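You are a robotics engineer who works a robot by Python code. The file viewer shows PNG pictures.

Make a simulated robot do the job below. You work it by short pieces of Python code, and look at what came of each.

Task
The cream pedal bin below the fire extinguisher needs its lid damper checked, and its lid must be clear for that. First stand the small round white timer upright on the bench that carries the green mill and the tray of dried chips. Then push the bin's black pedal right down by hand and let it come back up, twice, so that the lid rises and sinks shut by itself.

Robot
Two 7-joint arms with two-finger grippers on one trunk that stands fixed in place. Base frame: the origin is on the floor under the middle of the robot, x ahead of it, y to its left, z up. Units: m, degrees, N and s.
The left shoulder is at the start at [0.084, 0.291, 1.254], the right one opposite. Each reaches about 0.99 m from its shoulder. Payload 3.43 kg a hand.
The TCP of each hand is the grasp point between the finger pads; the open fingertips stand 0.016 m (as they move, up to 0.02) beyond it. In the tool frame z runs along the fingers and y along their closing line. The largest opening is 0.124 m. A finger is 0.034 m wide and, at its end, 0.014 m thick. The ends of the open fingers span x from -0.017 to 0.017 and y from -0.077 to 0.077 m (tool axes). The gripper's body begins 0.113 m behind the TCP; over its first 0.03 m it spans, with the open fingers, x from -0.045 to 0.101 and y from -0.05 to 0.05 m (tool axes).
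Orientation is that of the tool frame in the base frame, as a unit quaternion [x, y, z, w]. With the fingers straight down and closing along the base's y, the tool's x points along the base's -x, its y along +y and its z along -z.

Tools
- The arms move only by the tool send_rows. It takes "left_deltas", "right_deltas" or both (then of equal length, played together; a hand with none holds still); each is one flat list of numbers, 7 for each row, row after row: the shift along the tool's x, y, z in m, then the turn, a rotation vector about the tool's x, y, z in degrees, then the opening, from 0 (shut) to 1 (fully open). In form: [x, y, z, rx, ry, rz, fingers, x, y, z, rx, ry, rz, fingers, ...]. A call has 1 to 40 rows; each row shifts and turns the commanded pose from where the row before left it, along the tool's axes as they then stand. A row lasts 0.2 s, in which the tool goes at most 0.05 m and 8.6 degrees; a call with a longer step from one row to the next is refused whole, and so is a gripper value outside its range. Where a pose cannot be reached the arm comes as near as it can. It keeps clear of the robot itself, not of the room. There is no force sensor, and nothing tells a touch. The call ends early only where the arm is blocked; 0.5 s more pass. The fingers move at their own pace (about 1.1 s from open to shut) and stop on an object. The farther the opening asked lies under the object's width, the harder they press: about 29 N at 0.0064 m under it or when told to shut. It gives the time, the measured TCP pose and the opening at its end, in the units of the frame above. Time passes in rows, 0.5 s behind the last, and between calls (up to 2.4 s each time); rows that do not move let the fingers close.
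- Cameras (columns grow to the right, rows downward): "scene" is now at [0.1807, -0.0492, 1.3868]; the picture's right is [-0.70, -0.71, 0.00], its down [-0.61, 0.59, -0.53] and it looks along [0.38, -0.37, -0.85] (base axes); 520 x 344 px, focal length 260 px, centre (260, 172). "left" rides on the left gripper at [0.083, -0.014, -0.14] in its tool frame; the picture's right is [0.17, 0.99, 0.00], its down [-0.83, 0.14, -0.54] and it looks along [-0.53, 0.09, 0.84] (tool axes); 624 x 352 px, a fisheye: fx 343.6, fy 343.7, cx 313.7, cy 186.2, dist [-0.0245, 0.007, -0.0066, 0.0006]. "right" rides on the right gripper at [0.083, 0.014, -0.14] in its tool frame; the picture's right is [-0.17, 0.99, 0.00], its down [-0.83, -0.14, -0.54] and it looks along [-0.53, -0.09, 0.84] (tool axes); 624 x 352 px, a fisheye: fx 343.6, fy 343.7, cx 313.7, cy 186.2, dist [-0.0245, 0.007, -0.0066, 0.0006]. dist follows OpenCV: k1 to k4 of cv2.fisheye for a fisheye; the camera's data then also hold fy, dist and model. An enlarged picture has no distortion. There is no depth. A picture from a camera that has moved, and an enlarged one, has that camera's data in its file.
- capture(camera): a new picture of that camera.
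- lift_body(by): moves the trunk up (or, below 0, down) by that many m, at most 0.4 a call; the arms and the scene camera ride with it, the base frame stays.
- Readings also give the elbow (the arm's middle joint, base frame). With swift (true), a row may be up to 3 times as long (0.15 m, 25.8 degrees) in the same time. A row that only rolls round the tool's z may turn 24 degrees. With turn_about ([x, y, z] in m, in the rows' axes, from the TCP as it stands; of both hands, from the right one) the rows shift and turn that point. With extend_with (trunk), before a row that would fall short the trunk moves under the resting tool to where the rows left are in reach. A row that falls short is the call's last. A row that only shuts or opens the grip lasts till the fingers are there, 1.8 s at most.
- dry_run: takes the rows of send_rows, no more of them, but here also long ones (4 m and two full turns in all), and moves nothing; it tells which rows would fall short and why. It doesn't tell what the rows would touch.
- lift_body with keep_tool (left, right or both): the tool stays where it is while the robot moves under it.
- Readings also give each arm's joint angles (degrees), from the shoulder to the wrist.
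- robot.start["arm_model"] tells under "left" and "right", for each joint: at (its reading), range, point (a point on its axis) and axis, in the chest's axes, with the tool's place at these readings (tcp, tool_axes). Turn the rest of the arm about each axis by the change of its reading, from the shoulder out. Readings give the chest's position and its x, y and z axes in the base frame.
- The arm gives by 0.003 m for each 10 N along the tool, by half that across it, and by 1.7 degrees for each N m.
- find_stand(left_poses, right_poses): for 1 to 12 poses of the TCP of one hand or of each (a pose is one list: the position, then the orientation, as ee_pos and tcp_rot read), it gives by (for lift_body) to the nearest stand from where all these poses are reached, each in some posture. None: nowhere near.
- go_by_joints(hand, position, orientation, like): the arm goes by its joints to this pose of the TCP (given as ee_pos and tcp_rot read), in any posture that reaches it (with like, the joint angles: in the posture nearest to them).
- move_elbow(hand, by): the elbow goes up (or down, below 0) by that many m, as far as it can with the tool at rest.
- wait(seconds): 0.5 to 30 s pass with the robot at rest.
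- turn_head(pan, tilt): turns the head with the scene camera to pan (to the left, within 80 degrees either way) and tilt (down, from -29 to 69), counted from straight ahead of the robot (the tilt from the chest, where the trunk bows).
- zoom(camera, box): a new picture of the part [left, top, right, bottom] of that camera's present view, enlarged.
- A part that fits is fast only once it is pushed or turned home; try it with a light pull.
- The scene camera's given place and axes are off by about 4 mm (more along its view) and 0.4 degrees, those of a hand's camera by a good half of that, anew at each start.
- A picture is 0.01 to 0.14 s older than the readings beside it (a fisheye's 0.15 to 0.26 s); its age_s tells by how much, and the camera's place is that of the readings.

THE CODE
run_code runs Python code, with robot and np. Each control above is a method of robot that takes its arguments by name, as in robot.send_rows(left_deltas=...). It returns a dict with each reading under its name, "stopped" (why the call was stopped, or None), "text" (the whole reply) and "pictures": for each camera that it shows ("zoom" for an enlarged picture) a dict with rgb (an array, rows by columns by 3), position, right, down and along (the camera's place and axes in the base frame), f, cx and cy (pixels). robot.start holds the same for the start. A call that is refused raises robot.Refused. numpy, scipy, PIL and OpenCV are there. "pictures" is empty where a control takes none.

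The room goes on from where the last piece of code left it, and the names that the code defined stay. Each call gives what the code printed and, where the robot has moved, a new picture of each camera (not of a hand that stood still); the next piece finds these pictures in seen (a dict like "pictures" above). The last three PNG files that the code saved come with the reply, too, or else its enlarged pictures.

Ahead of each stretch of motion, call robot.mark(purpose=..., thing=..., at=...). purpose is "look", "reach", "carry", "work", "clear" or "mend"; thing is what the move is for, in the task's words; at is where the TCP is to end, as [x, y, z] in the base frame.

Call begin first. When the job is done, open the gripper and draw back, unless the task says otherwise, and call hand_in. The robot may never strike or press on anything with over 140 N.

Request:
begin()

```text
The code runs in /workdir/runs/start0.
clock: 0.0
left_ee_pos: [0.3505, -0.0528, 1.2497]
left_tcp_rot: [0.0, 1.0, -0.001, 0.0]
left_width: 0.124
left_joint angles: [169.1, -3.1, -83.2, 98.3, -83.6, 48.5, -162.6]
left_elbow: [0.333, 0.2375, 1.5445]
right_ee_pos: [0.3808, -0.5724, 1.0906]
right_tcp_rot: [-0.001, 1.0, -0.001, 0.0]
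right_width: 0.1239
right_joint angles: [32.6, 132.3, -12.7, 119.8, -58.9, 31.5, 123.0]
right_elbow: [0.1091, -0.5799, 1.5062]
trunk travel left (down, up): [-0.41, 0.181]
chest position: [0.0673, -0.0003, 1.2635]
chest axes: [[0.8636, 0.0003, -0.5041], [-0.0004, 1.0, 0.0], [0.5041, 0.0002, 0.8636]]
head pan, tilt: [-44.4, 58.1]
at 0 s; pictures: scene, right, left
```

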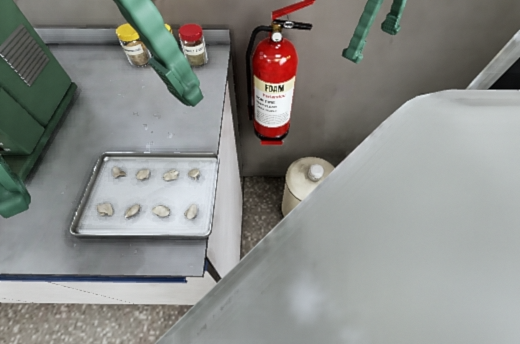

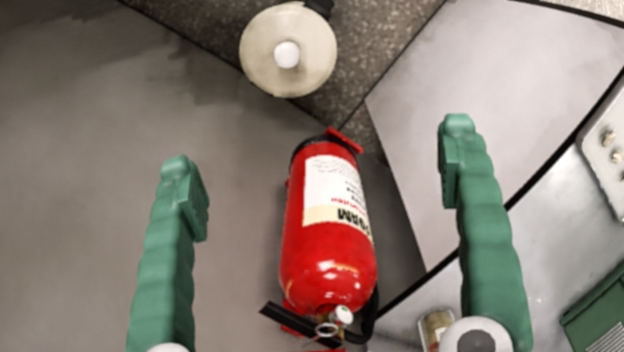

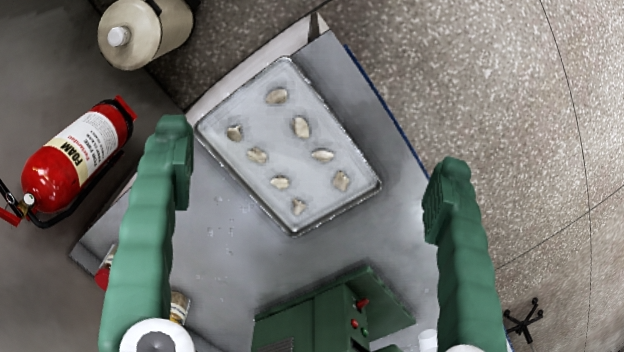

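```python
import json
def show(d, ind=0):
    for k,v in d.items():
        if k=='pictures':
            for c,p in v.items():
                print(c, {a:(b if a!='rgb' else b.shape) for a,b in p.items()})
        else:
            print(k, ':', v)
show(robot.start)
z1=robot.zoom(camera='right', box=[220,0,360,110])
z2=robot.zoom(camera='left', box=[80,0,210,90])
z3=robot.zoom(camera='scene', box=[260,130,360,230])
for z in (z1,z2,z3): show(z)
```

```text
stopped : None
text : clock: 0.0
left_ee_pos: [0.3505, -0.0528, 1.2497]
left_tcp_rot: [0.0, 1.0, -0.001, 0.0]
left_width: 0.124
left_joint angles: [169.1, -3.1, -83.2, 98.3, -83.6, 48.5, -162.6]
left_elbow: [0.333, 0.2375, 1.5445]
right_ee_pos: [0.3808, -0.5724, 1.0906]
right_tcp_rot: [-0.001, 1.0, -0.001, 0.0]
right_width: 0.1239
right_joint angles: [32.6, 132.3, -12.7, 119.8, -58.9, 31.5, 123.0]
right_elbow: [0.1091, -0.5799, 1.5062]
trunk travel left (down, up): [-0.41, 0.181]
chest position: [0.0673, -0.0003, 1.2635]
chest axes: [[0.8636, 0.0003, -0.5041], [-0.0004, 1.0, 0.0], [0.5041, 0.0002, 0.8636]]
head pan, tilt: [-44.4, 58.1]
clock : 0.0
left_ee_pos : [0.3505, -0.0528, 1.2497]
left_tcp_rot : [0.0, 1.0, -0.001, 0.0]
left_width : 0.124
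left_joint angles : [169.1, -3.1, -83.2, 98.3, -83.6, 48.5, -162.6]
left_elbow : [0.333, 0.2375, 1.5445]
right_ee_pos : [0.3808, -0.5724, 1.0906]
right_tcp_rot : [-0.001, 1.0, -0.001, 0.0]
right_width : 0.1239
right_joint angles : [32.6, 132.3, -12.7, 119.8, -58.9, 31.5, 123.0]
right_elbow : [0.1091, -0.5799, 1.5062]
trunk travel left (down, up) : [-0.41, 0.181]
chest position : [0.0673, -0.0003, 1.2635]
chest axes : [[0.8636, 0.0003, -0.5041], [-0.0004, 1.0, 0.0], [0.5041, 0.0002, 0.8636]]
head pan, tilt : [-44.4, 58.1]
scene {'position': array([ 0.1807, -0.0492,  1.3868]), 'right': array([-0.6999, -0.7142,  0.    ]), 'down': array([-0.6065,  0.5943, -0.5282]), 'along': array([ 0.3772, -0.3697, -0.8491]), 'f': 259.8, 'cx': 260.0, 'cy': 172.0, 'age_s': 0.05, 'rgb': (344, 520, 3)}
right {'position': array([ 0.298 , -0.558 ,  1.2306]), 'right': array([1.648e-01, 9.863e-01, 2.000e-04]), 'down': array([ 0.8313, -0.139 ,  0.5382]), 'along': array([ 0.5308, -0.0885, -0.8428]), 'f': 343.6, 'cx': 313.7, 'cy': 186.2, 'fy': 343.7, 'dist': array([-0.0245,  0.007 , -0.0066,  0.0006]), 'model': 'fisheye', 'age_s': 0.227, 'rgb': (352, 624, 3)}
left {'position': array([ 0.2678, -0.067 ,  1.3905]), 'right': array([-1.660e-01,  9.862e-01,  5.000e-04]), 'down': array([0.8312, 0.1397, 0.5381]), 'along': array([ 0.5306,  0.0897, -0.8428]), 'f': 343.6, 'cx': 313.7, 'cy': 186.2, 'fy': 343.7, 'dist': array([-0.0245,  0.007 , -0.0066,  0.0006]), 'model': 'fisheye', 'age_s': 0.248, 'rgb': (352, 624, 3)}
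arm_model : {'left': {'at': [169.14, -3.15, -83.25, 98.34, -83.65, 48.53, -162.56], 'range': [[-66.0, 170.0], [-23.0, 147.0], [-147.0, 147.0], [2.0, 144.0], [-84.0, 84.0], [-115.0, 115.0], [-172.0, 172.0]], 'point': [[0.02, 0.216, 0.0], [0.02, 0.291, 0.0], [0.0417, 0.2846, 0.1132], [0.0884, 0.238, 0.3763], [0.052, -0.0359, 0.3597], [0.1284, -0.0539, 0.3427], [0.1561, -0.0539, 0.2952]], 'axis': [[0.0, -1.0, 0.0], [-0.9821, 0.0, 0.1884], [-0.1881, 0.0549, -0.9806], [0.9741, -0.1174, -0.1934], [-0.1679, 0.1982, -0.9657], [0.2585, 0.9541, 0.1509], [-0.5042, 0.0, 0.8636]], 'slides': [False, False, False, False, False, False, False], 'tcp': [0.2519, -0.0539, 0.1311], 'tool_axes': [[-0.8636, -0.0003, -0.5042], [-0.0003, 1.0, -0.0002], [0.5042, 0.0, -0.8636]]}, 'right': {'at': [32.58, 132.32, -12.66, 119.84, -58.87, 31.53, 122.99], 'range': [[-66.0, 170.0], [-23.0, 147.0], [-147.0, 147.0], [2.0, 144.0], [-84.0, 84.0], [-115.0, 115.0], [-172.0, 172.0]], 'point': [[0.02, -0.2161, 0.0], [0.02, -0.291, 0.0], [-0.0218, -0.3763, 0.0655], [-0.0903, -0.5802, 0.2308], [0.1806, -0.5372, 0.2679], [0.2348, -0.5724, 0.2203], [0.2625, -0.5724, 0.1728]], 'axis': [[0.0, -1.0, 0.0], [-0.8427, 0.0, -0.5384], [-0.3625, -0.7394, 0.5673], [-0.2037, 0.6569, 0.7259], [0.138, -0.7148, 0.6856], [0.7243, 0.5449, 0.4224], [0.5036, 0.0002, -0.8639]], 'slides': [False, False, False, False, False, False, False], 'tcp': [0.3582, -0.5724, 0.0087], 'tool_axes': [[-0.8639, -0.0005, -0.5036], [-0.0006, 1.0, 0.0], [0.5036, 0.0002, -0.8639]]}}
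stopped : None
text : 3.89 times; it has an f, cx and cy of its own
3.89 times; it has an f, cx and cy of its own : 
zoom {'position': array([ 0.298 , -0.558 ,  1.2306]), 'right': array([1.648e-01, 9.863e-01, 2.000e-04]), 'down': array([ 0.8313, -0.139 ,  0.5382]), 'along': array([ 0.5308, -0.0885, -0.8428]), 'f': 1335.3, 'cx': 421.0, 'cy': 881.0, 'age_s': 0.227, 'rgb': (624, 624, 3)}
stopped : None
text : 2.86 times; it has an f, cx and cy of its own
2.86 times; it has an f, cx and cy of its own : 
zoom {'position': array([ 0.2678, -0.067 ,  1.3905]), 'right': array([-1.660e-01,  9.862e-01,  5.000e-04]), 'down': array([0.8312, 0.1397, 0.5381]), 'along': array([ 0.5306,  0.0897, -0.8428]), 'f': 982.9, 'cx': 940.0, 'cy': 832.6, 'age_s': 0.248, 'rgb': (624, 624, 3)}
stopped : None
text : 3.44 times; it has an f, cx and cy of its own
3.44 times; it has an f, cx and cy of its own : 
zoom {'position': array([ 0.1807, -0.0492,  1.3868]), 'right': array([-0.6999, -0.7142,  0.    ]), 'down': array([-0.6065,  0.5943, -0.5282]), 'along': array([ 0.3772, -0.3697, -0.8491]), 'f': 893.7, 'cx': 88.0, 'cy': 144.5, 'age_s': 0.05, 'rgb': (344, 520, 3)}
at 0 s; pictures: 002_zoom.png, 003_zoom.png, 004_zoom.png
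```

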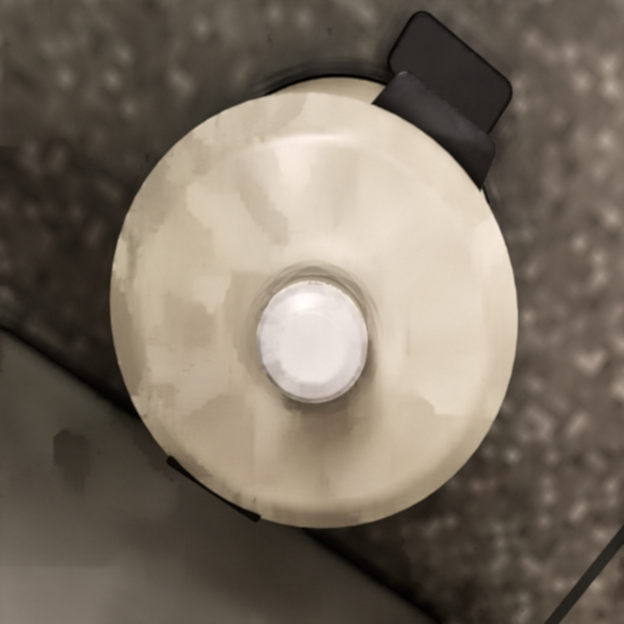

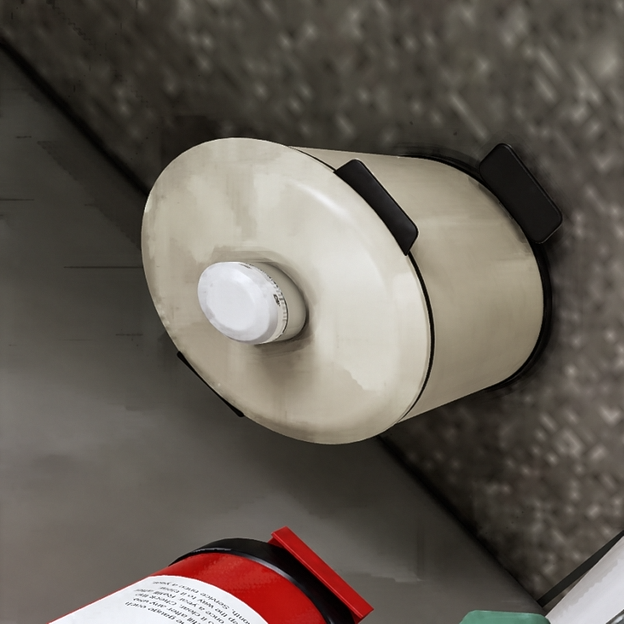

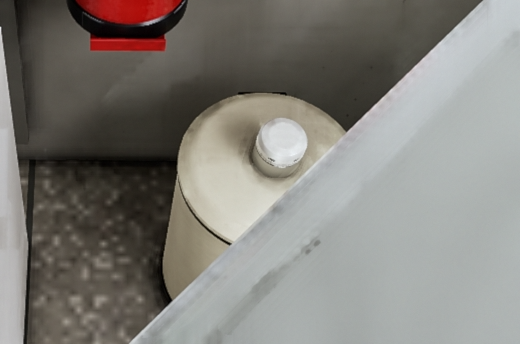

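```python
import cv2
from scipy.spatial.transform import Rotation as R
from PIL import Image, ImageDraw
np.set_printoptions(precision=4, suppress=True)
def ray(p,u,v):
    f=p['f']; fy=p.get('fy',f)
    x=(u-p['cx'])/f; y=(v-p['cy'])/fy
    if p.get('model')=='fisheye':
        K=np.array([[f,0,p['cx']],[0,fy,p['cy']],[0,0,1.]])
        x,y=cv2.fisheye.undistortPoints(np.array([[[u,v]]],float),K,np.array(p['dist'],float))[0,0]
    d=x*np.array(p['right'])+y*np.array(p['down'])+np.array(p['along'])
    return np.array(p['position']), d/np.linalg.norm(d)
def proj(p,X):
    X=np.array(X,float)-np.array(p['position'])
    c=np.array([X@p['right'],X@p['down'],X@p['along']])
    f=p['f']; fy=p.get('fy',f)
    if p.get('model')=='fisheye':
        r=np.hypot(c[0],c[1]); th=np.arctan2(r,c[2]); k=p['dist']
        td=th*(1+k[0]*th**2+k[1]*th**4+k[2]*th**6+k[3]*th**8)
        s=td/max(r,1e-9)
        return np.array([p['cx']+f*s*c[0],p['cy']+fy*s*c[1]])
    return np.array([p['cx']+f*c[0]/c[2],p['cy']+fy*c[1]/c[2]])
def tri(*obs):
    A=np.zeros((3,3));b=np.zeros(3);rs=[]
    for p,u,v in obs:
        o,d=ray(p,u,v);M=np.eye(3)-np.outer(d,d);A+=M;b+=M@o;rs.append((o,M))
    X=np.linalg.solve(A,b)
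    return X,[round(float(np.linalg.norm(M@(X-o))),4) for o,M in rs]
def onz(p,u,v,z):
    o,d=ray(p,u,v);return o+d*(z-o[2])/d[2]
Z1=z1['pictures']['zoom'];Z2=z2['pictures']['zoom'];Z3=z3['pictures']['zoom']
S0=robot.start['pictures']
print('timer top',tri((Z1,312,343),(Z2,234,302),(Z3,282,139)))
print('pedal c1',tri((Z1,421,12),(Z2,502,143)))
print('pedal c2',tri((Z1,513,92),(Z2,563,220)))
print('tab c1',tri((Z1,403,72),(Z2,356,160)))
print('tab c2',tri((Z1,495,148),(Z2,417,230)))
print('hinge 1',tri((Z1,168,460),(Z2,178,354),(Z3,286,94)))
print('hinge 2',tri((Z1,258,520),(Z2,242,416),(Z3,239,93)))
for n,(a,b) in dict(pedA=((421,12),0),pedB=((513,92),0)).items(): pass
print('wall floor', onz(Z1,0,326,0), onz(Z1,440,620,0), onz(Z2,0,40,0), onz(Z2,540,600,0), onz(Z3,35,160,0), onz(Z3,170,162,0))
# bench
print('tray corners')
print(tri((S0['scene'],218,154),(S0['left'],195,128)))
print(tri((S0['scene'],210,237),(S0['left'],286,57)))
print(tri((S0['scene'],70,234),(S0['left'],383,187)))
print(tri((S0['scene'],103,153),(S0['left'],292,236)))
print('bench corner',tri((S0['scene'],204,277),(S0['left'],330,30)))
print('bench corner back',tri((S0['scene'],230,29),(S0['left'],70,256)))
```

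```text
timer top (array([ 0.4348, -0.6416,  0.4452]), [0.0016, 0.0036, 0.0038])
pedal c1 (array([ 0.2896, -0.556 ,  0.058 ]), [0.0016, 0.0016])
pedal c2 (array([ 0.3523, -0.4951,  0.0478]), [0.0024, 0.0024])
tab c1 (array([ 0.3179, -0.571 ,  0.3591]), [0.0013, 0.0013])
tab c2 (array([ 0.3631, -0.5254,  0.3579]), [0.001, 0.001])
hinge 1 (array([ 0.5038, -0.7579,  0.3574]), [0.001, 0.0033, 0.0027])
hinge 2 (array([ 0.5507, -0.7092,  0.3598]), [0.0008, 0.0026, 0.0019])
wall floor [ 0.4518 -0.9522  0.    ] [ 0.7792 -0.6194  0.    ] [ 0.2886 -1.1188  0.    ] [ 0.8431 -0.561  -0.    ] [ 0.8403 -0.5615  0.    ] [ 0.6666 -0.7327  0.    ]
tray corners
(array([ 0.4947, -0.2209,  0.9081]), [0.0023, 0.0023])
(array([ 0.3765, -0.0934,  0.854 ]), [0.0012, 0.0012])
(array([0.5673, 0.1061, 0.8825]), [0.003, 0.003])
(array([ 0.7131, -0.0364,  0.8764]), [0.0013, 0.0013])
bench corner (array([ 0.3215, -0.0349,  0.8604]), [0.0023, 0.0023])
bench corner back (array([ 1.0008, -0.6861,  0.8089]), [0.0008, 0.0008])
at 0 s; pictures: none, as the robot has not moved
```

```python
z4=robot.zoom(camera='scene', box=[0,0,260,172])
z5=robot.zoom(camera='scene', box=[0,140,260,312])
z6=robot.zoom(camera='left', box=[150,10,450,310])
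Z4,Z5,Z6=[z['pictures']['zoom'] for z in (z4,z5,z6)]
```

```text
at 0 s; pictures: 005_zoom.png, 006_zoom.png, 007_zoom.png
```

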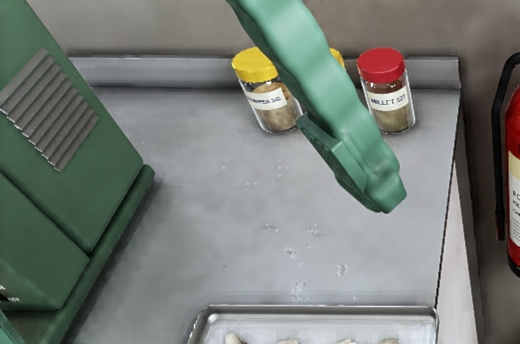

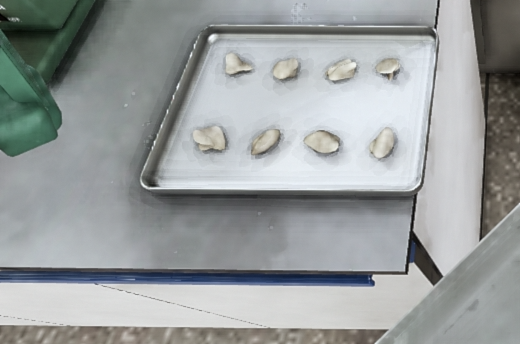

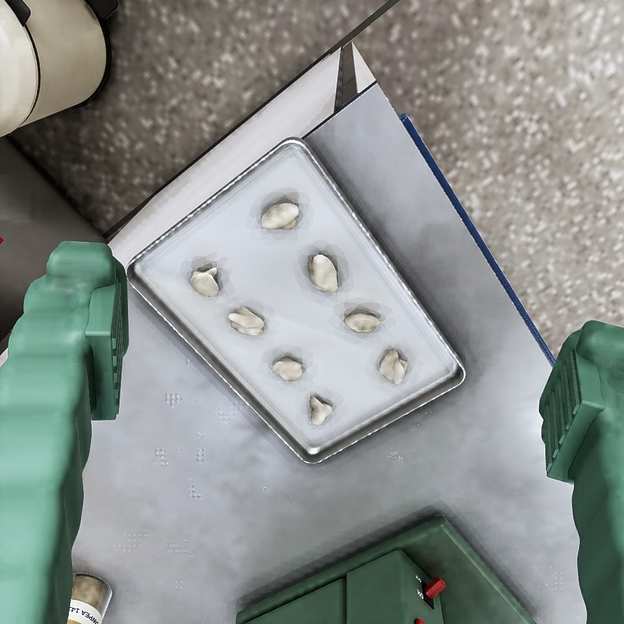

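```python
z7=robot.zoom(camera='right', box=[500,60,624,240])
z8=robot.zoom(camera='right', box=[340,200,560,352])
z9=robot.zoom(camera='scene', box=[215,0,345,160])
Z7,Z8,Z9=[z['pictures']['zoom'] for z in (z7,z8,z9)]
```

```text
at 0 s; pictures: 008_zoom.png, 009_zoom.png, 010_zoom.png
```

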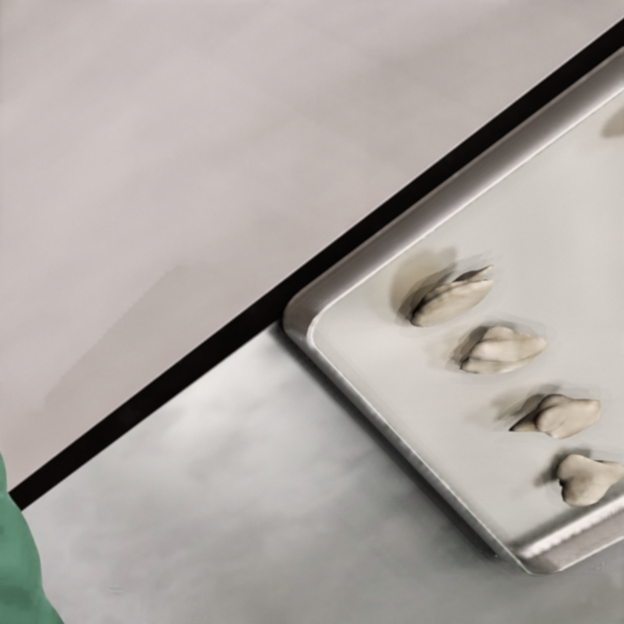

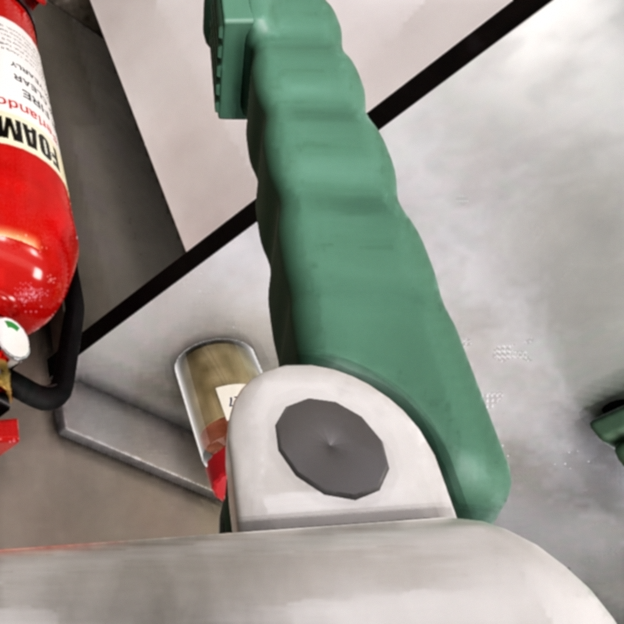

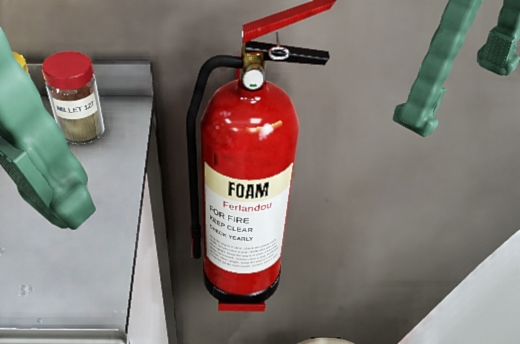

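```python
print('chips')
for o in [((Z7,452,298),(Z5,388,66),(Z6,205,281)),((Z7,503,348),(Z5,341,69),(Z6,246,321)),((Z7,563,415),(Z5,286,68),(Z6,288,369)),((Z7,586,479),(Z5,237,64),(Z6,320,410))]:
    print(tri(*o))
print('tray corner',tri((Z7,286,322),(Z5,436,28),(Z6,128,272)))
print('tray corner2',tri((Z7,541,573),(Z5,203,27),(Z6,311,462)))
print('mill corner',tri((Z8,592,425),(Z4,154,172)))
print('bench back corner',tri((Z8,78,352),(Z4,460,90)))
print('spot',tri((Z8,512,352),(Z4,269,227),(Z6,160,457)), tri((Z8,492,399),(Z4,269,227)))
print('gauge',tri((Z8,10,340),(Z9,253,79),(S0['left'],29,199)))
print('bracket bottom', tri((S0['right'],345,140),(Z9,242,307),(S0['left'],126,107)))
U=np.array([0.712,0.702,0]);U/=np.linalg.norm(U);W=np.array([U[1],-U[0],0])
def uw(X): return np.array([X@U,X@W,X[2]])
for z in (0.85,0.86,0.87):
  print(z,[uw(onz(p,a,b,z)) for p,a,b in [(Z7,20,510),(Z7,283,322),(Z8,380,128),(Z8,80,352),(Z4,460,90),(Z4,436,305),(Z5,407,272),(Z6,377,82),(Z6,305,136)]])
```

```text
chips
(array([ 0.5008, -0.1561,  0.8944]), [0.001, 0.0007, 0.0015])
(array([ 0.5352, -0.1167,  0.8928]), [0.0018, 0.0008, 0.0021])
(array([ 0.5782, -0.0726,  0.8966]), [0.0011, 0.0025, 0.0032])
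(array([ 0.6247, -0.0354,  0.894 ]), [0.0007, 0.0038, 0.0033])
tray corner (array([ 0.5037, -0.2264,  0.8926]), [0.0025, 0.0024, 0.0029])
tray corner2 (array([ 0.6888, -0.034 ,  0.902 ]), [0.001, 0.0016, 0.0023])
mill corner (array([ 0.9624, -0.0957,  0.8974]), [0.0023, 0.0023])
bench back corner (array([ 0.8117, -0.5339,  0.8868]), [0.0046, 0.0046])
spot (array([ 0.7842, -0.1926,  0.8806]), [0.0507, 0.0328, 0.0416]) (array([ 0.8624, -0.186 ,  0.868 ]), [0.0522, 0.0522])
gauge (array([ 0.6542, -0.5794,  0.9727]), [0.0026, 0.0048, 0.0026])
bracket bottom (array([ 0.6165, -0.5427,  0.5582]), [0.0005, 0.0019, 0.0023])
0.85 [array([0.2382, 0.6643, 0.85  ]), array([0.2431, 0.5028, 0.85  ]), array([0.2391, 0.6627, 0.85  ]), array([0.2393, 0.9793, 0.85  ]), array([0.2137, 1.0169, 0.85  ]), array([0.208 , 0.5525, 0.85  ]), array([0.2058, 0.2553, 0.85  ]), array([0.2075, 0.2485, 0.85  ]), array([0.2069, 0.3223, 0.85  ])]
0.86 [array([0.2272, 0.6627, 0.86  ]), array([0.232 , 0.5055, 0.86  ]), array([0.2281, 0.6612, 0.86  ]), array([0.2283, 0.9695, 0.86  ]), array([0.2115, 1.0009, 0.86  ]), array([0.2059, 0.5453, 0.86  ]), array([0.2037, 0.2535, 0.86  ]), array([0.2063, 0.2482, 0.86  ]), array([0.2058, 0.3207, 0.86  ])]
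0.87 [array([0.2162, 0.6612, 0.87  ]), array([0.2209, 0.5083, 0.87  ]), array([0.2171, 0.6598, 0.87  ]), array([0.2173, 0.9597, 0.87  ]), array([0.2093, 0.985 , 0.87  ]), array([0.2038, 0.538 , 0.87  ]), array([0.2016, 0.2518, 0.87  ]), array([0.2051, 0.248 , 0.87  ]), array([0.2046, 0.3191, 0.87  ])]
at 0 s; pictures: none, as the robot has not moved
```

```python
za=robot.zoom(camera='left', box=[95,12,145,62])
zb=robot.zoom(camera='scene', box=[290,150,340,195])
zc=robot.zoom(camera='left', box=[150,-0,210,50])
ZA,ZB,ZC=[z['pictures']['zoom'] for z in (za,zb,zc)]
for z in (ZA,ZB,ZC): print(z['f'],z['cx'],z['cy'])
```

```text
2224.0 1888.7 1529.0
1986.0 -160.4 168.2
2327.8 1386.1 1601.4
at 0 s; pictures: 011_zoom.png, 012_zoom.png, 013_zoom.png
```

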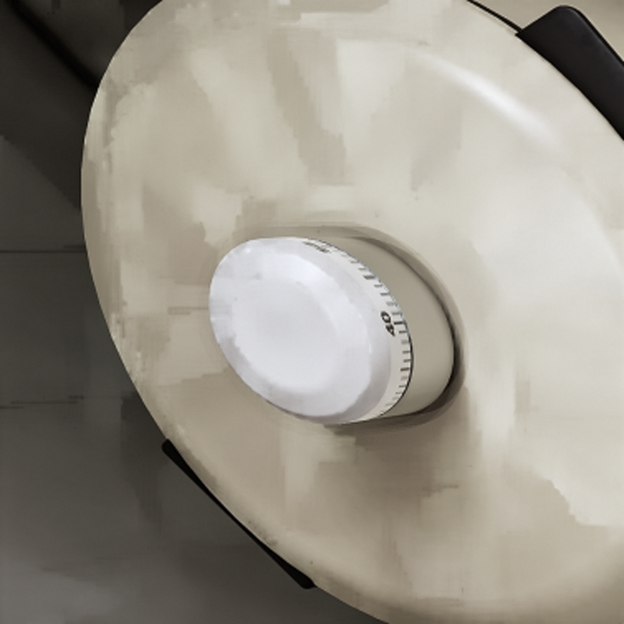

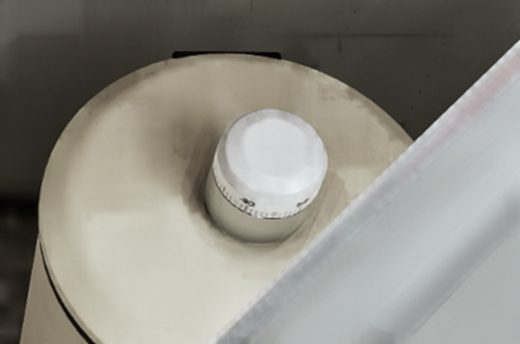

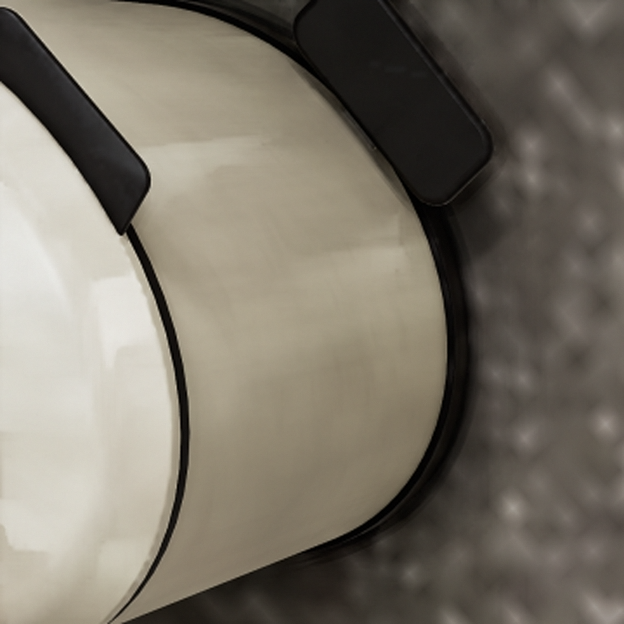

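```python
from scipy.optimize import least_squares
def circ(c,r,z,n=60):
    a=np.linspace(0,2*np.pi,n+1);return np.c_[c[0]+r*np.cos(a),c[1]+r*np.sin(a),np.full(n+1,z)]
def overlay(p,curves,name,scale=1):
    im=Image.fromarray(np.array(p['rgb']).astype(np.uint8))
    if scale!=1: im=im.resize((im.width*scale,im.height*scale),Image.LANCZOS)
    d=ImageDraw.Draw(im)
    cols=['red','lime','cyan','yellow','magenta','orange','blue']
    for i,c in enumerate(curves):
        pts=[tuple(proj(p,X)*scale) for X in c]
        if len(pts)==1: d.ellipse([pts[0][0]-3,pts[0][1]-3,pts[0][0]+3,pts[0][1]+3],outline=cols[i%7])
        else: d.line(pts,fill=cols[i%7],width=1)
    im.save(name)
print('top centre',tri((Z1,312,343),(ZA,286,331),(ZB,270,147)))
c=np.array([0.4348,-0.6416]);r=0.031
cv=[circ(c,r-0.007,0.447),circ(c,r,0.435),circ(c,r,0.413),circ(c,r,0.385),circ([0.44,-0.645],0.122,0.365),circ([0.44,-0.645],0.122,0.0)]
overlay(Z1,cv,'a.png');overlay(ZA,cv,'b.png');overlay(ZB,cv,'c.png')
```

```text
top centre (array([ 0.4351, -0.6405,  0.4523]), [0.0031, 0.0025, 0.004])
at 0 s; pictures: a.png, b.png, c.png
```

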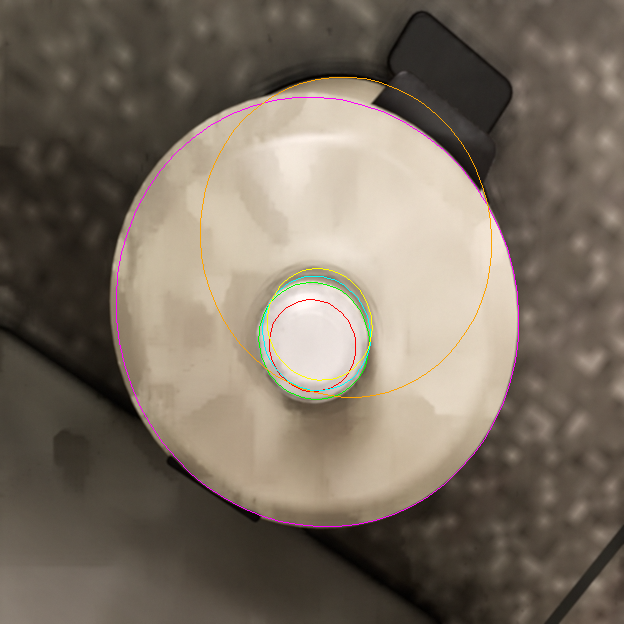

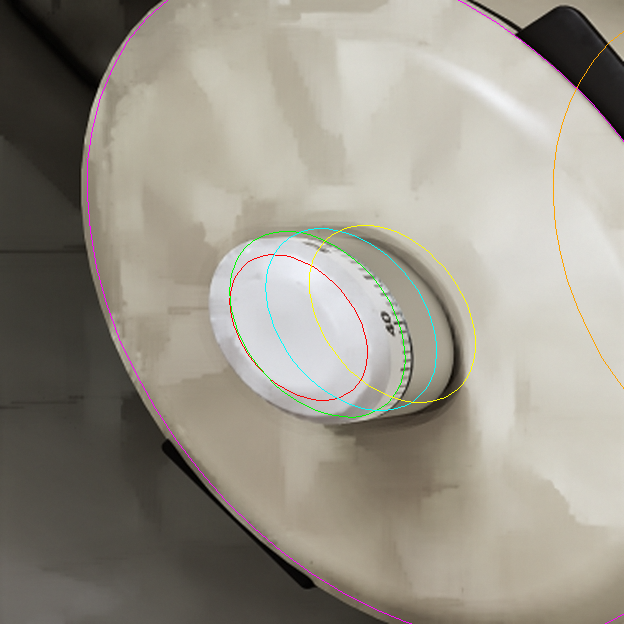

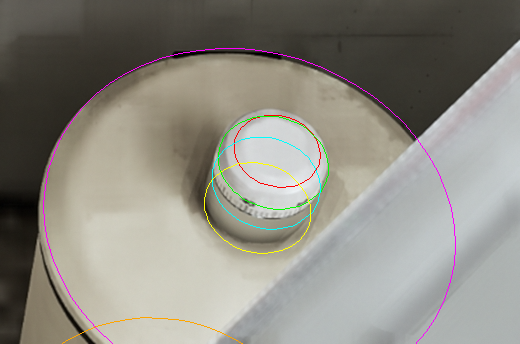

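```python
def quat(Rm): return R.from_matrix(Rm).as_quat().tolist()
def orient(yaw,tilt=0.):
    # yaw: heading (deg) of the tool's -x axis; tilt: fingers lean towards that heading
    h=np.array([np.cos(np.radians(yaw)),np.sin(np.radians(yaw)),0]);t=np.radians(tilt)
    z=np.sin(t)*h+np.cos(t)*np.array([0,0,-1.]);y=np.array([-h[1],h[0],0]);x=np.cross(y,z)
    return np.c_[x,y,z]
def P(u,w,z): return u*U+w*W+np.array([0,0,z])
print(orient(0),quat(orient(0)))
T=np.array([0.436,-0.642,0.418])
for yaw in (0,-20,-45):
    print('timer',yaw,robot.find_stand(right_poses=[list(T)+quat(orient(yaw))])['text'])
B=P(0.31,0.64,0.905);print(B)
for yaw in (0,20,45):
    print('both',yaw,robot.find_stand(right_poses=[list(T)+quat(orient(0)),list(B)+quat(orient(yaw)),list(B+[0,0,0.08])+quat(orient(yaw))])['text'])
for tl in (20,25,35,45):
    print('pedal',tl,robot.find_stand(right_poses=[list(P(-0.14,0.61,0.03))+quat(orient(-45.4,tl))])['text'])
```

```text
[[-1. -0.  0.]
 [ 0.  1.  0.]
 [-0.  0. -1.]] [0.0, 1.0, 0.0, 0.0]
timer 0 by: -0.3
timer -20 by: -0.3
timer -45 by: -0.3
[ 0.6701 -0.2381  0.905 ]
both 0 by: -0.1
both 20 by: -0.1
both 45 by: -0.1
pedal 20 by: -0.4
pedal 25 by: -0.4
pedal 35 by: -0.4
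pedal 45 by: -0.4
at 0 s; pictures: scene
```

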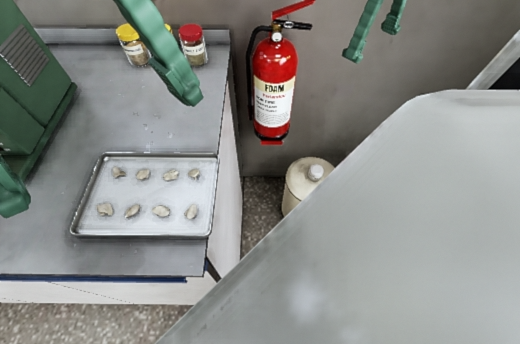

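```python
AM=robot.start['arm_model']
def fk(side,q,chest_p,chest_ax):
    m=AM[side];C=np.array(chest_ax).T;cp=np.array(chest_p)
    Rm=np.eye(3);t=np.zeros(3);pts=[]
    for i in range(7):
        p=np.array(m['point'][i]);a=np.array(m['axis'][i]);a=a/np.linalg.norm(a)
        pts.append(Rm@p+t)
        Ri=R.from_rotvec(a*np.radians(q[i]-m['at'][i])).as_matrix()
        t=Rm@(p-Ri@p)+t;Rm=Rm@Ri
    tcp=Rm@np.array(m['tcp'])+t;Rt=Rm@np.array(m['tool_axes']).T
    return C@tcp+cp,C@Rt,np.array([C@p+cp for p in pts])
st=robot.start
for s in('left','right'):
    print(fk(s,st[s+'_joint angles'],st['chest position'],st['chest axes']))
from scipy.spatial.transform import Slerp
def rows_from(p0,R0,poses):
    out=[];p=np.array(p0,float);Rm=np.array(R0)
    for (p1,R1,g) in poses:
        d=Rm.T@(np.array(p1)-p);rv=R.from_matrix(Rm.T@R1).as_rotvec(degrees=True)
        out+=list(d)+list(rv)+[g];p=np.array(p1,float);Rm=np.array(R1)
    return [float(x) for x in out]
def cur(side,s):
    return np.array(s[side+'_ee_pos']),R.from_quat(s[side+'_tcp_rot']).as_matrix()
p0,R0=cur('right',st)
for yaw,tl in((0,0),(-45,0),(-45,15),(-20,0)):
    r=robot.dry_run(right_deltas=rows_from(p0,R0,[(p0+[0,0,-0.3],orient(yaw,tl),1),(T,orient(yaw,tl),1)]))
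    print(yaw,tl,r['text'])
r=robot.dry_run(right_deltas=rows_from(p0,R0,[(B+[0,0,0.1],orient(0),1),(B,orient(0),1)]));print(r)
```

```text
(array([ 0.3511, -0.0545,  1.2501]), array([[-1.    ,  0.0002, -0.0004],
       [ 0.0003,  1.    , -0.0025],
       [ 0.0004, -0.0025, -1.    ]]), array([[ 0.0845,  0.2157,  1.2534],
       [ 0.0845,  0.2907,  1.2534],
       [ 0.1603,  0.2844,  1.3402],
       [ 0.3335,  0.2381,  1.5438],
       [ 0.2939, -0.0358,  1.5483],
       [ 0.3512, -0.0539,  1.4951],
       [ 0.3512, -0.054 ,  1.4401]]))
(array([ 0.3812, -0.5731,  1.0904]), array([[-0.9999,  0.0005, -0.0004],
       [ 0.0006,  1.    , -0.0003],
       [ 0.0004, -0.0001, -0.9999]]), array([[ 0.0847, -0.2164,  1.2534],
       [ 0.0847, -0.2913,  1.2534],
       [ 0.0816, -0.3766,  1.331 ],
       [ 0.1058, -0.5806,  1.5082],
       [ 0.3585, -0.5377,  1.4038],
       [ 0.3813, -0.5729,  1.3354],
       [ 0.3813, -0.573 ,  1.2804]]))
0 0 right hand would fall short: row 2 (row 2: joint 1 at its end (1 is at the shoulder); short by 0.182 m and 0.0 degrees; the last pose is in reach with the trunk moved by -0.15 m; with extend_with the robot looks for a place from which the rows are in reach)
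-45 0 right hand would fall short: row 2 (row 2: joint 1, 7 at its end (1 is at the shoulder); short by 0.189 m and 0.0 degrees; the last pose is in reach with the trunk moved by -0.15 m; with extend_with the robot looks for a place from which the rows are in reach)
-45 15 every row is in reach
-20 0 right hand would fall short: row 2 (row 2: joint 1 at its end (1 is at the shoulder); short by 0.182 m and 0.0 degrees; the last pose is in reach with the trunk moved by -0.15 m; with extend_with the robot looks for a place from which the rows are in reach)
{'stopped': None, 'text': 'right hand would fall short: row 1, 2 (row 1: joint 2, 5 at its end (1 is at the shoulder); short by 0.076 m and 0.0 degrees; another posture of the arm reaches the last pose; with extend_with the robot looks for a place from which the rows are in reach)', 'right hand would fall short': 'row 1, 2 (row 1: joint 2, 5 at its end (1 is at the shoulder); short by 0.076 m and 0.0 degrees; another posture of the arm reaches the last pose; with extend_with the robot looks for a place from which the rows are in reach)', 'pictures': {}}
at 0 s; pictures: scene
```

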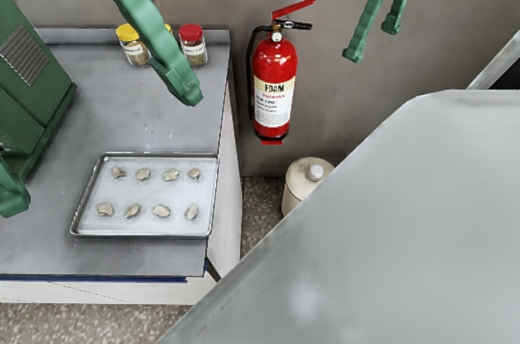

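```python
import time
def dr(poses,side='right',s=None):
    s=s or st
    p0,R0=cur(side,s)
    return robot.dry_run(**{side+'_deltas':rows_from(p0,R0,poses)})['text']
for (u,w) in ((0.30,0.62),(0.30,0.72)):
  B=P(u,w,0.905)
  for yaw in (-45,-20,0,25,45):
    for tl in (0,15,30):
        print(u,w,yaw,tl,dr([(B+[0,0,0.1],orient(yaw,tl),1),(B,orient(yaw,tl),1)])[:150])
```

```text
0.3 0.62 -45 0 right hand would fall short: row 1, 2 (row 1: joint 5, 7 at its end (1 is at the shoulder); short by 0.181 m and 19.0 degrees; another posture of the 
0.3 0.62 -45 15 right hand would fall short: row 1, 2 (row 1: joint 7 at its end (1 is at the shoulder); short by 0.226 m and 24.0 degrees; another posture of the arm
0.3 0.62 -45 30 right hand would fall short: row 1, 2 (row 1: joint 7 at its end (1 is at the shoulder); short by 0.252 m and 31.0 degrees; another posture of the arm
0.3 0.62 -20 0 right hand would fall short: row 1, 2 (row 1: joint 2, 5 at its end (1 is at the shoulder); short by 0.063 m and 3.0 degrees; another posture of the a
0.3 0.62 -20 15 right hand would fall short: row 1, 2 (row 1: joint 5, 7 at its end (1 is at the shoulder); short by 0.073 m and 5.0 degrees; another posture of the a
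0.3 0.62 -20 30 right hand would fall short: row 1, 2 (row 1: joint 5, 7 at its end (1 is at the shoulder); short by 0.167 m and 14.0 degrees; another posture of the 
0.3 0.62 0 0 right hand would fall short: row 1, 2 (row 1: joint 2, 5 at its end (1 is at the shoulder); short by 0.063 m and 0.0 degrees; another posture of the a
0.3 0.62 0 15 right hand would fall short: row 1, 2 (row 1: joint 2, 5 at its end (1 is at the shoulder); short by 0.007 m and 0.0 degrees; another posture of the a
0.3 0.62 0 30 every row is in reach
0.3 0.62 25 0 right hand would fall short: row 1, 2 (row 1: joint 2, 5 at its end (1 is at the shoulder); short by 0.063 m and 4.0 degrees; another posture of the a
0.3 0.62 25 15 every row is in reach
0.3 0.62 25 30 every row is in reach
0.3 0.62 45 0 right hand would fall short: row 1, 2 (row 1: joint 2, 5 at its end (1 is at the shoulder); short by 0.063 m and 6.0 degrees; another posture of the a
0.3 0.62 45 15 every row is in reach
0.3 0.62 45 30 every row is in reach
0.3 0.72 -45 0 right hand would fall short: row 1, 2 (row 1: joint 2, 5 at its end (1 is at the shoulder); short by 0.078 m and 8.0 degrees; another posture of the a
0.3 0.72 -45 15 right hand would fall short: row 1, 2 (row 1: joint 5, 7 at its end (1 is at the shoulder); short by 0.136 m and 15.0 degrees; another posture of the 
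0.3 0.72 -45 30 right hand would fall short: row 1, 2 (row 1: joint 5, 7 at its end (1 is at the shoulder); short by 0.196 m and 24.0 degrees; another posture of the 
0.3 0.72 -20 0 right hand would fall short: row 1, 2 (row 1: joint 2, 5 at its end (1 is at the shoulder); short by 0.077 m and 3.0 degrees; another posture of the a
0.3 0.72 -20 15 right hand would fall short: row 1, 2 (row 1: joint 2, 5 at its end (1 is at the shoulder); short by 0.026 m and 1.0 degrees; another posture of the a
0.3 0.72 -20 30 every row is in reach
0.3 0.72 0 0 right hand would fall short: row 1, 2 (row 1: joint 2, 5 at its end (1 is at the shoulder); short by 0.077 m and 0.0 degrees; another posture of the a
0.3 0.72 0 15 every row is in reach
0.3 0.72 0 30 every row is in reach
0.3 0.72 25 0 right hand would fall short: row 1, 2 (row 1: joint 2, 5 at its end (1 is at the shoulder); short by 0.077 m and 5.0 degrees; another posture of the a
0.3 0.72 25 15 every row is in reach
0.3 0.72 25 30 every row is in reach
0.3 0.72 45 0 right hand would fall short: row 1, 2 (row 1: joint 2, 5 at its end (1 is at the shoulder); short by 0.077 m and 8.0 degrees; another posture of the a
0.3 0.72 45 15 every row is in reach
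0.3 0.72 45 30 every row is in reach
at 0 s; pictures: scene
```

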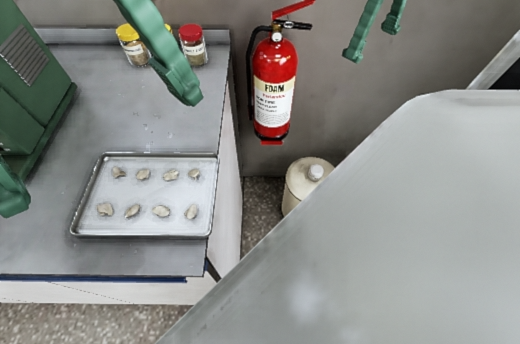

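```python
for dz in (0.0,0.1,0.15):
  o=np.array([0,0,dz])
  for tl in (20,30):
    for y0,y1 in ((-45,10),(-30,15),(-15,15)):
        Rg=orient(y0,tl);Rp=orient(y1,tl);B=P(0.30,0.66,0.905)
        path=[(T-0.15*Rg[:,2]+o,Rg,1),(T+o,Rg,1),(T+[0,0,0.06]+o,Rg,0),(P(-0.08,0.62,0.70)+o,orient(y0*0.7+y1*.3,tl),0),(P(0.03,0.60,0.98)+o,orient(y0*0.3+y1*.7,tl),0),(B+[0,0,0.07]+o,Rp,0),(B+o,Rp,0),(B-0.1*Rp[:,2]+o,Rp,1)]
        print(dz,tl,y0,y1,dr(path)[:170])
pl,Rl=cur('left',st)
for tgt,Rt in (([0.35,0.25,1.25],Rl),([0.35,0.25,1.15],Rl),([0.3,0.3,1.2],Rl),([0.35,0.22,1.25],orient(-30,20)),([0.30,0.15,1.25],orient(-45,20)),([0.35,-0.05,1.45],Rl)):
    print(tgt,dr([(np.array(tgt),Rt,1)],'left')[:170])
```

```text
0.0 20 -45 10 every row is in reach
0.0 20 -30 15 every row is in reach
0.0 20 -15 15 every row is in reach
0.0 30 -45 10 right hand would fall short: row 5, 6 (row 5: joint 4, 5 at its end (1 is at the shoulder); short by 0.109 m and 8.0 degrees; another posture of the arm reaches the last 
0.0 30 -30 15 right hand would fall short: row 5, 6 (row 5: joint 4 at its end (1 is at the shoulder); short by 0.096 m and 6.0 degrees; another posture of the arm reaches the last pos
0.0 30 -15 15 right hand would fall short: row 5 (row 5: joint 4 at its end (1 is at the shoulder); short by 0.077 m and 3.0 degrees; another posture of the arm reaches the last pose; 
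0.1 20 -45 10 right hand would fall short: row 5 (row 5: joint 4, 5, 7 at its end (1 is at the shoulder); short by 0.16 m and 11.0 degrees; another posture of the arm reaches the last 
0.1 20 -30 15 right hand would fall short: row 5 (row 5: joint 4, 5 at its end (1 is at the shoulder); short by 0.13 m and 8.0 degrees; another posture of the arm reaches the last pose
0.1 20 -15 15 every row is in reach
0.1 30 -45 10 right hand would fall short: row 5, 6 (row 5: joint 4 at its end (1 is at the shoulder); short by 0.227 m and 17.0 degrees; another posture of the arm reaches the last po
0.1 30 -30 15 right hand would fall short: row 5, 6 (row 5: joint 4 at its end (1 is at the shoulder); short by 0.21 m and 12.0 degrees; another posture of the arm reaches the last pos
0.1 30 -15 15 right hand would fall short: row 5, 6 (row 5: joint 4 at its end (1 is at the shoulder); short by 0.19 m and 8.0 degrees; another posture of the arm reaches the last pose
0.15 20 -45 10 right hand would fall short: row 5, 6 (row 5: joint 4, 5, 7 at its end (1 is at the shoulder); short by 0.22 m and 16.0 degrees; another posture of the arm reaches the la
0.15 20 -30 15 right hand would fall short: row 5 (row 5: joint 2, 4 at its end (1 is at the shoulder); short by 0.183 m and 11.0 degrees; another posture of the arm reaches the last po
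0.15 20 -15 15 every row is in reach
0.15 30 -45 10 right hand would fall short: row 5, 6 (row 5: joint 4 at its end (1 is at the shoulder); short by 0.28 m and 21.0 degrees; another posture of the arm reaches the last pos
0.15 30 -30 15 right hand would fall short: row 5, 6 (row 5: joint 4 at its end (1 is at the shoulder); short by 0.261 m and 16.0 degrees; another posture of the arm reaches the last po
0.15 30 -15 15 right hand would fall short: row 5, 6 (row 5: joint 4 at its end (1 is at the shoulder); short by 0.24 m and 10.0 degrees; another posture of the arm reaches the last pos
[0.35, 0.25, 1.25] left hand would fall short: row 1 (row 1: joint 1, 5 at its end (1 is at the shoulder); short by 0.132 m and 0.0 degrees; the last pose is in reach with the trunk moved b
[0.35, 0.25, 1.15] every row is in reach
[0.3, 0.3, 1.2] left hand would fall short: row 1 (row 1: joint 1, 4, 5 at its end (1 is at the shoulder); short by 0.065 m and 0.0 degrees; the last pose is in reach with the trunk move
[0.35, 0.22, 1.25] left hand would fall short: row 1 (row 1: joint 1, 5, 7 at its end (1 is at the shoulder); short by 0.103 m and 14.0 degrees; another posture of the arm reaches the last 
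[0.3, 0.15, 1.25] left hand would fall short: row 1 (row 1: joint 1, 7 at its end (1 is at the shoulder); short by 0.077 m and 18.0 degrees; the last pose is in reach with the trunk moved 
[0.35, -0.05, 1.45] left hand would fall short: row 1 (row 1: joint 1, 5 at its end (1 is at the shoulder); short by 0.197 m and 0.0 degrees; the last pose is in reach with the trunk moved b
at 0 s; pictures: scene
```

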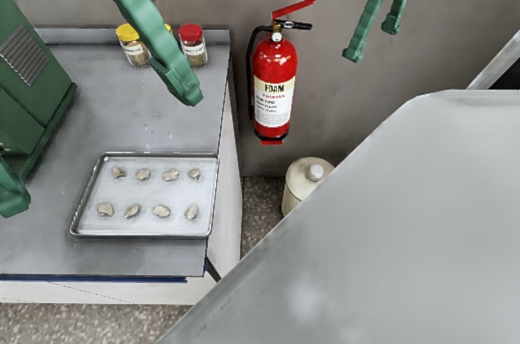

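```python
from scipy.interpolate import CubicSpline, PchipInterpolator
from scipy.spatial.transform import RotationSpline
def brief(s):
    print(s['text'])
    if s.get('stopped'): print('STOPPED',s['stopped'])
def smooth(way,vmax=0.045,wmax=7.5,n=None,ease=True,linear=False):
    # way: list of (p,R,g), the first is the start; gives the poses of the rows
    ps=np.array([w[0] for w in way],float);Rs=R.from_matrix(np.array([w[1] for w in way]));gs=np.array([w[2] for w in way],float)
    seg=[max(np.linalg.norm(ps[i+1]-ps[i])/vmax,np.degrees((Rs[i].inv()*Rs[i+1]).magnitude())/wmax,1e-3) for i in range(len(ps)-1)]
    s=np.r_[0,np.cumsum(seg)]
    if len(ps)>2 and not linear: fp=PchipInterpolator(s,ps)
    else: fp=lambda t:np.array([np.interp(t,s,ps[:,k]) for k in range(3)]).T
    fr=Slerp(s,Rs)
    N=n or int(np.ceil(s[-1]))+(2 if ease else 0)
    while True:
        w=np.ones(N)
        if ease and N>=5: w[0]=0.4;w[1]=0.8;w[-2]=0.7;w[-1]=0.3
        elif ease and N>=3: w[0]=0.6;w[-1]=0.5
        t=np.clip(np.cumsum(w)/w.sum()*s[-1],0,s[-1])
        pp=fp(t);rr=fr(t);gg=np.interp(t,s,gs)
        dp=np.linalg.norm(np.diff(np.vstack([ps[:1],pp]),axis=0),axis=1).max()
        ra=R.concatenate([Rs[0],rr]);da=np.degrees((ra[:-1].inv()*ra[1:]).magnitude()).max()
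        if dp<=min(0.0495,vmax*1.1) and da<=8.5: break
        N+=1
    return [(pp[i],rr[i].as_matrix(),float(np.clip(gg[i],0,1))) for i in range(N)]
TG=np.array([0.436,-0.642,0.428])
robot.mark(purpose='reach',thing='small round white timer',at=TG.tolist())
s1=robot.lift_body(by=-0.10);brief(s1)
```

```text
clock: 1.8
left_ee_pos: [0.3617, -0.0525, 1.1366]
left_tcp_rot: [-0.001, 0.999, -0.003, -0.032]
left_width: 0.124
left_joint angles: [169.6, -2.8, -82.2, 99.4, -83.6, 47.9, -161.3]
left_elbow: [0.3693, 0.2427, 1.4301]
right_ee_pos: [0.38, -0.5731, 0.9919]
right_tcp_rot: [-0.001, 1.0, -0.001, 0.001]
right_width: 0.1239
right_joint angles: [43.5, 122.4, -8.6, 121.5, -72.9, 27.5, 120.7]
right_elbow: [0.1032, -0.6191, 1.3629]
trunk travel left (down, up): [-0.31, 0.281]
chest position: [0.0832, 0.0009, 1.1707]
chest axes: [[0.8176, -0.0002, -0.5758], [0.0, 1.0, -0.0002], [0.5758, 0.0002, 0.8176]]
head pan, tilt: [-44.4, 58.1]
the left hand was carried 0.011 m aside
at 2 s; pictures: scene, right, left
```

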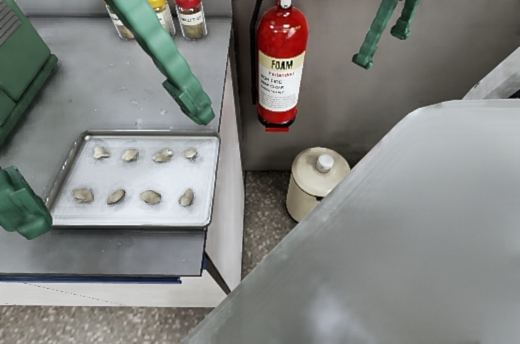

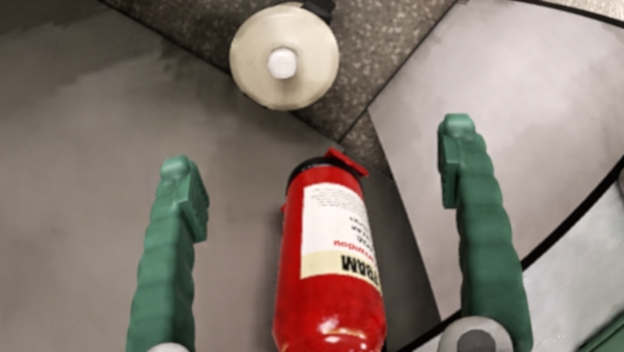

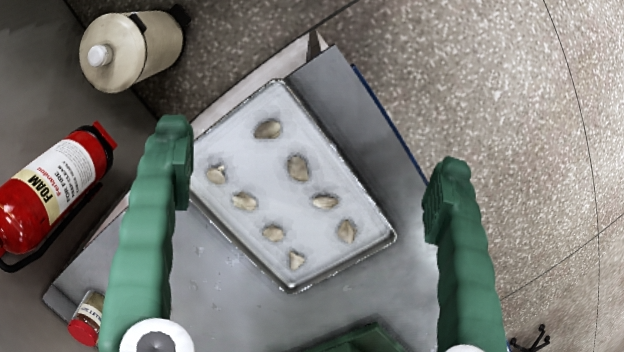

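```python
S1=dict(seen)
for c,p in S1.items(): print(c,{a:b for a,b in p.items() if a!='rgb'})
for s,p in((st,S0['scene']),(s1,S1['scene'])):
    C=np.array(s['chest axes']);print(C@(p['position']-np.array(s['chest position'])),C@p['along'],C@p['right'])
tl=20
for y0,y1 in ((-30,15),(-15,15),(-15,25),(0,20)):
    Rg=orient(y0,tl);Rp=orient(y1,tl);B=P(0.30,0.66,0.915)
    path=[(TG-0.15*Rg[:,2],Rg,1),(TG,Rg,1),(TG+[0,0,0.06],Rg,0),(P(-0.06,0.66,0.70),orient(y0*0.6+y1*.4,tl),0),(P(0.05,0.65,0.98),orient(y0*0.1+y1*.9,tl),0),(B+[0,0,0.07],Rp,0),(B,Rp,0),(B-0.1*Rp[:,2],Rp,1)]
    print(tl,y0,y1,dr(path,s=s1)[:170])
```

```text
scene {'position': array([ 0.2041, -0.0489,  1.2881]), 'right': array([-0.7002, -0.7139, -0.0002]), 'down': array([-0.606 ,  0.5945, -0.5286]), 'along': array([ 0.3775, -0.3701, -0.8489]), 'f': 259.8, 'cx': 260.0, 'cy': 172.0, 'age_s': 0.028}
right {'position': array([ 0.2959, -0.558 ,  1.1302]), 'right': array([0.1665, 0.986 , 0.0005]), 'down': array([ 0.8302, -0.1405,  0.5395]), 'along': array([ 0.5321, -0.0894, -0.842 ]), 'f': 343.6, 'cx': 313.7, 'cy': 186.2, 'fy': 343.7, 'dist': array([-0.0245,  0.007 , -0.0066,  0.0006]), 'model': 'fisheye', 'age_s': 0.238}
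left {'position': array([ 0.287 , -0.0664,  1.2824]), 'right': array([-0.1656,  0.9862,  0.004 ]), 'down': array([0.8641, 0.1432, 0.4825]), 'along': array([ 0.4753,  0.0833, -0.8758]), 'f': 343.6, 'cx': 313.7, 'cy': 186.2, 'fy': 343.7, 'dist': array([-0.0245,  0.007 , -0.0066,  0.0006]), 'model': 'fisheye', 'age_s': 0.225}
[ 0.0358 -0.0489  0.1636] [ 0.7537 -0.3699 -0.5432] [-0.6046 -0.7139 -0.353 ]
[ 0.0313 -0.0498  0.1656] [ 0.7975 -0.3699 -0.4768] [-0.5722 -0.7139 -0.4035]
20 -30 15 every row is in reach
20 -15 15 every row is in reach
20 -15 25 every row is in reach
20 0 20 every row is in reach
at 2 s; pictures: scene
```

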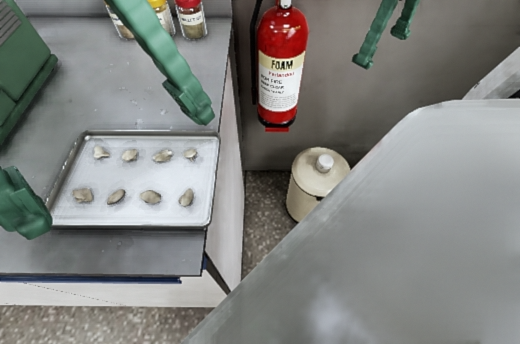

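```python
tl=20;y0=-20
Rg=orient(y0,tl)
p0,R0=cur('right',s1)
pre=TG-0.11*Rg[:,2]
poses=smooth([(p0,R0,1),(TG-0.25*Rg[:,2]+[0.02,0,0.02],Rg,0.9),(pre,Rg,0.85)])
rows=rows_from(p0,R0,poses)
print(len(poses),robot.dry_run(right_deltas=rows)['text'])
s2=robot.send_rows(right_deltas=rows);brief(s2)
print(pre,quat(Rg))
```

```text
13 every row is in reach
clock: 4.9
left_ee_pos: [0.3638, -0.0535, 1.137]
left_tcp_rot: [-0.001, 1.0, -0.002, -0.031]
left_width: 0.124
left_joint angles: [169.6, -2.9, -82.3, 99.3, -83.7, 47.9, -161.4]
left_elbow: [0.3722, 0.2402, 1.4303]
right_ee_pos: [0.4022, -0.6276, 0.531]
right_tcp_rot: [0.174, 0.97, -0.03, 0.17]
right_width: 0.1061
right_joint angles: [43.6, 77.5, -61.2, 93.9, -18.5, -22.7, 108.0]
right_elbow: [0.1306, -0.661, 1.0496]
right joints allow a turn about the tool's z of: [70.0, -280.0]
trunk travel left (down, up): [-0.31, 0.281]
chest position: [0.0843, 0.0011, 1.1699]
chest axes: [[0.8172, 0.0, -0.5764], [0.0, 1.0, 0.0], [0.5764, 0.0, 0.8172]]
head pan, tilt: [-44.4, 58.1]
[ 0.4006 -0.6291  0.5314] [0.17101007166283438, 0.9698463103929543, -0.030153689607045807, 0.1710100716628344]
at 5 s; pictures: scene, right
```

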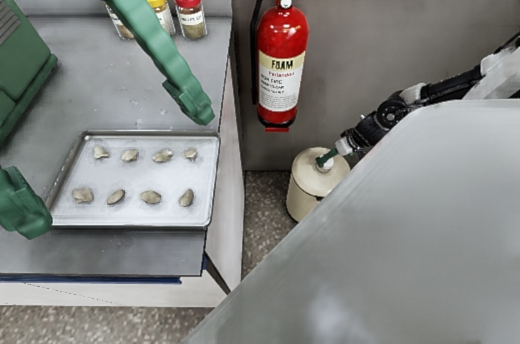

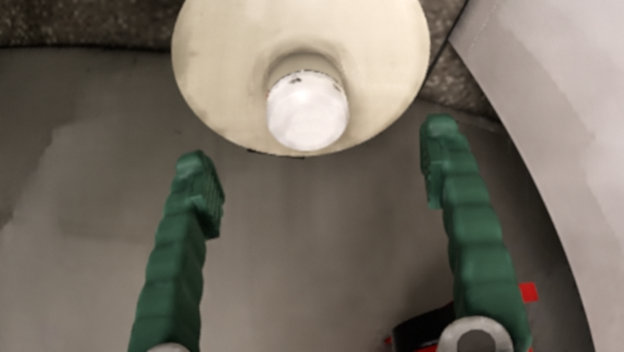

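```python
S2=dict(seen)
zd=robot.zoom(camera='right', box=[245,35,370,160]);ZD=zd['pictures']['zoom']
ze=robot.zoom(camera='left', box=[70,25,130,85]);ZE=ze['pictures']['zoom']
c=np.array([0.436,-0.642]);r=0.0305
cv=[circ(c,r-0.007,0.455),circ(c,r,0.447),circ(c,r,0.425),circ(c,r,0.397)]
overlay(ZD,cv,'a.png');overlay(ZE,cv,'b.png');overlay(ZD,[],'c.png')
```

```text
at 5 s; pictures: a.png, b.png, c.png
```

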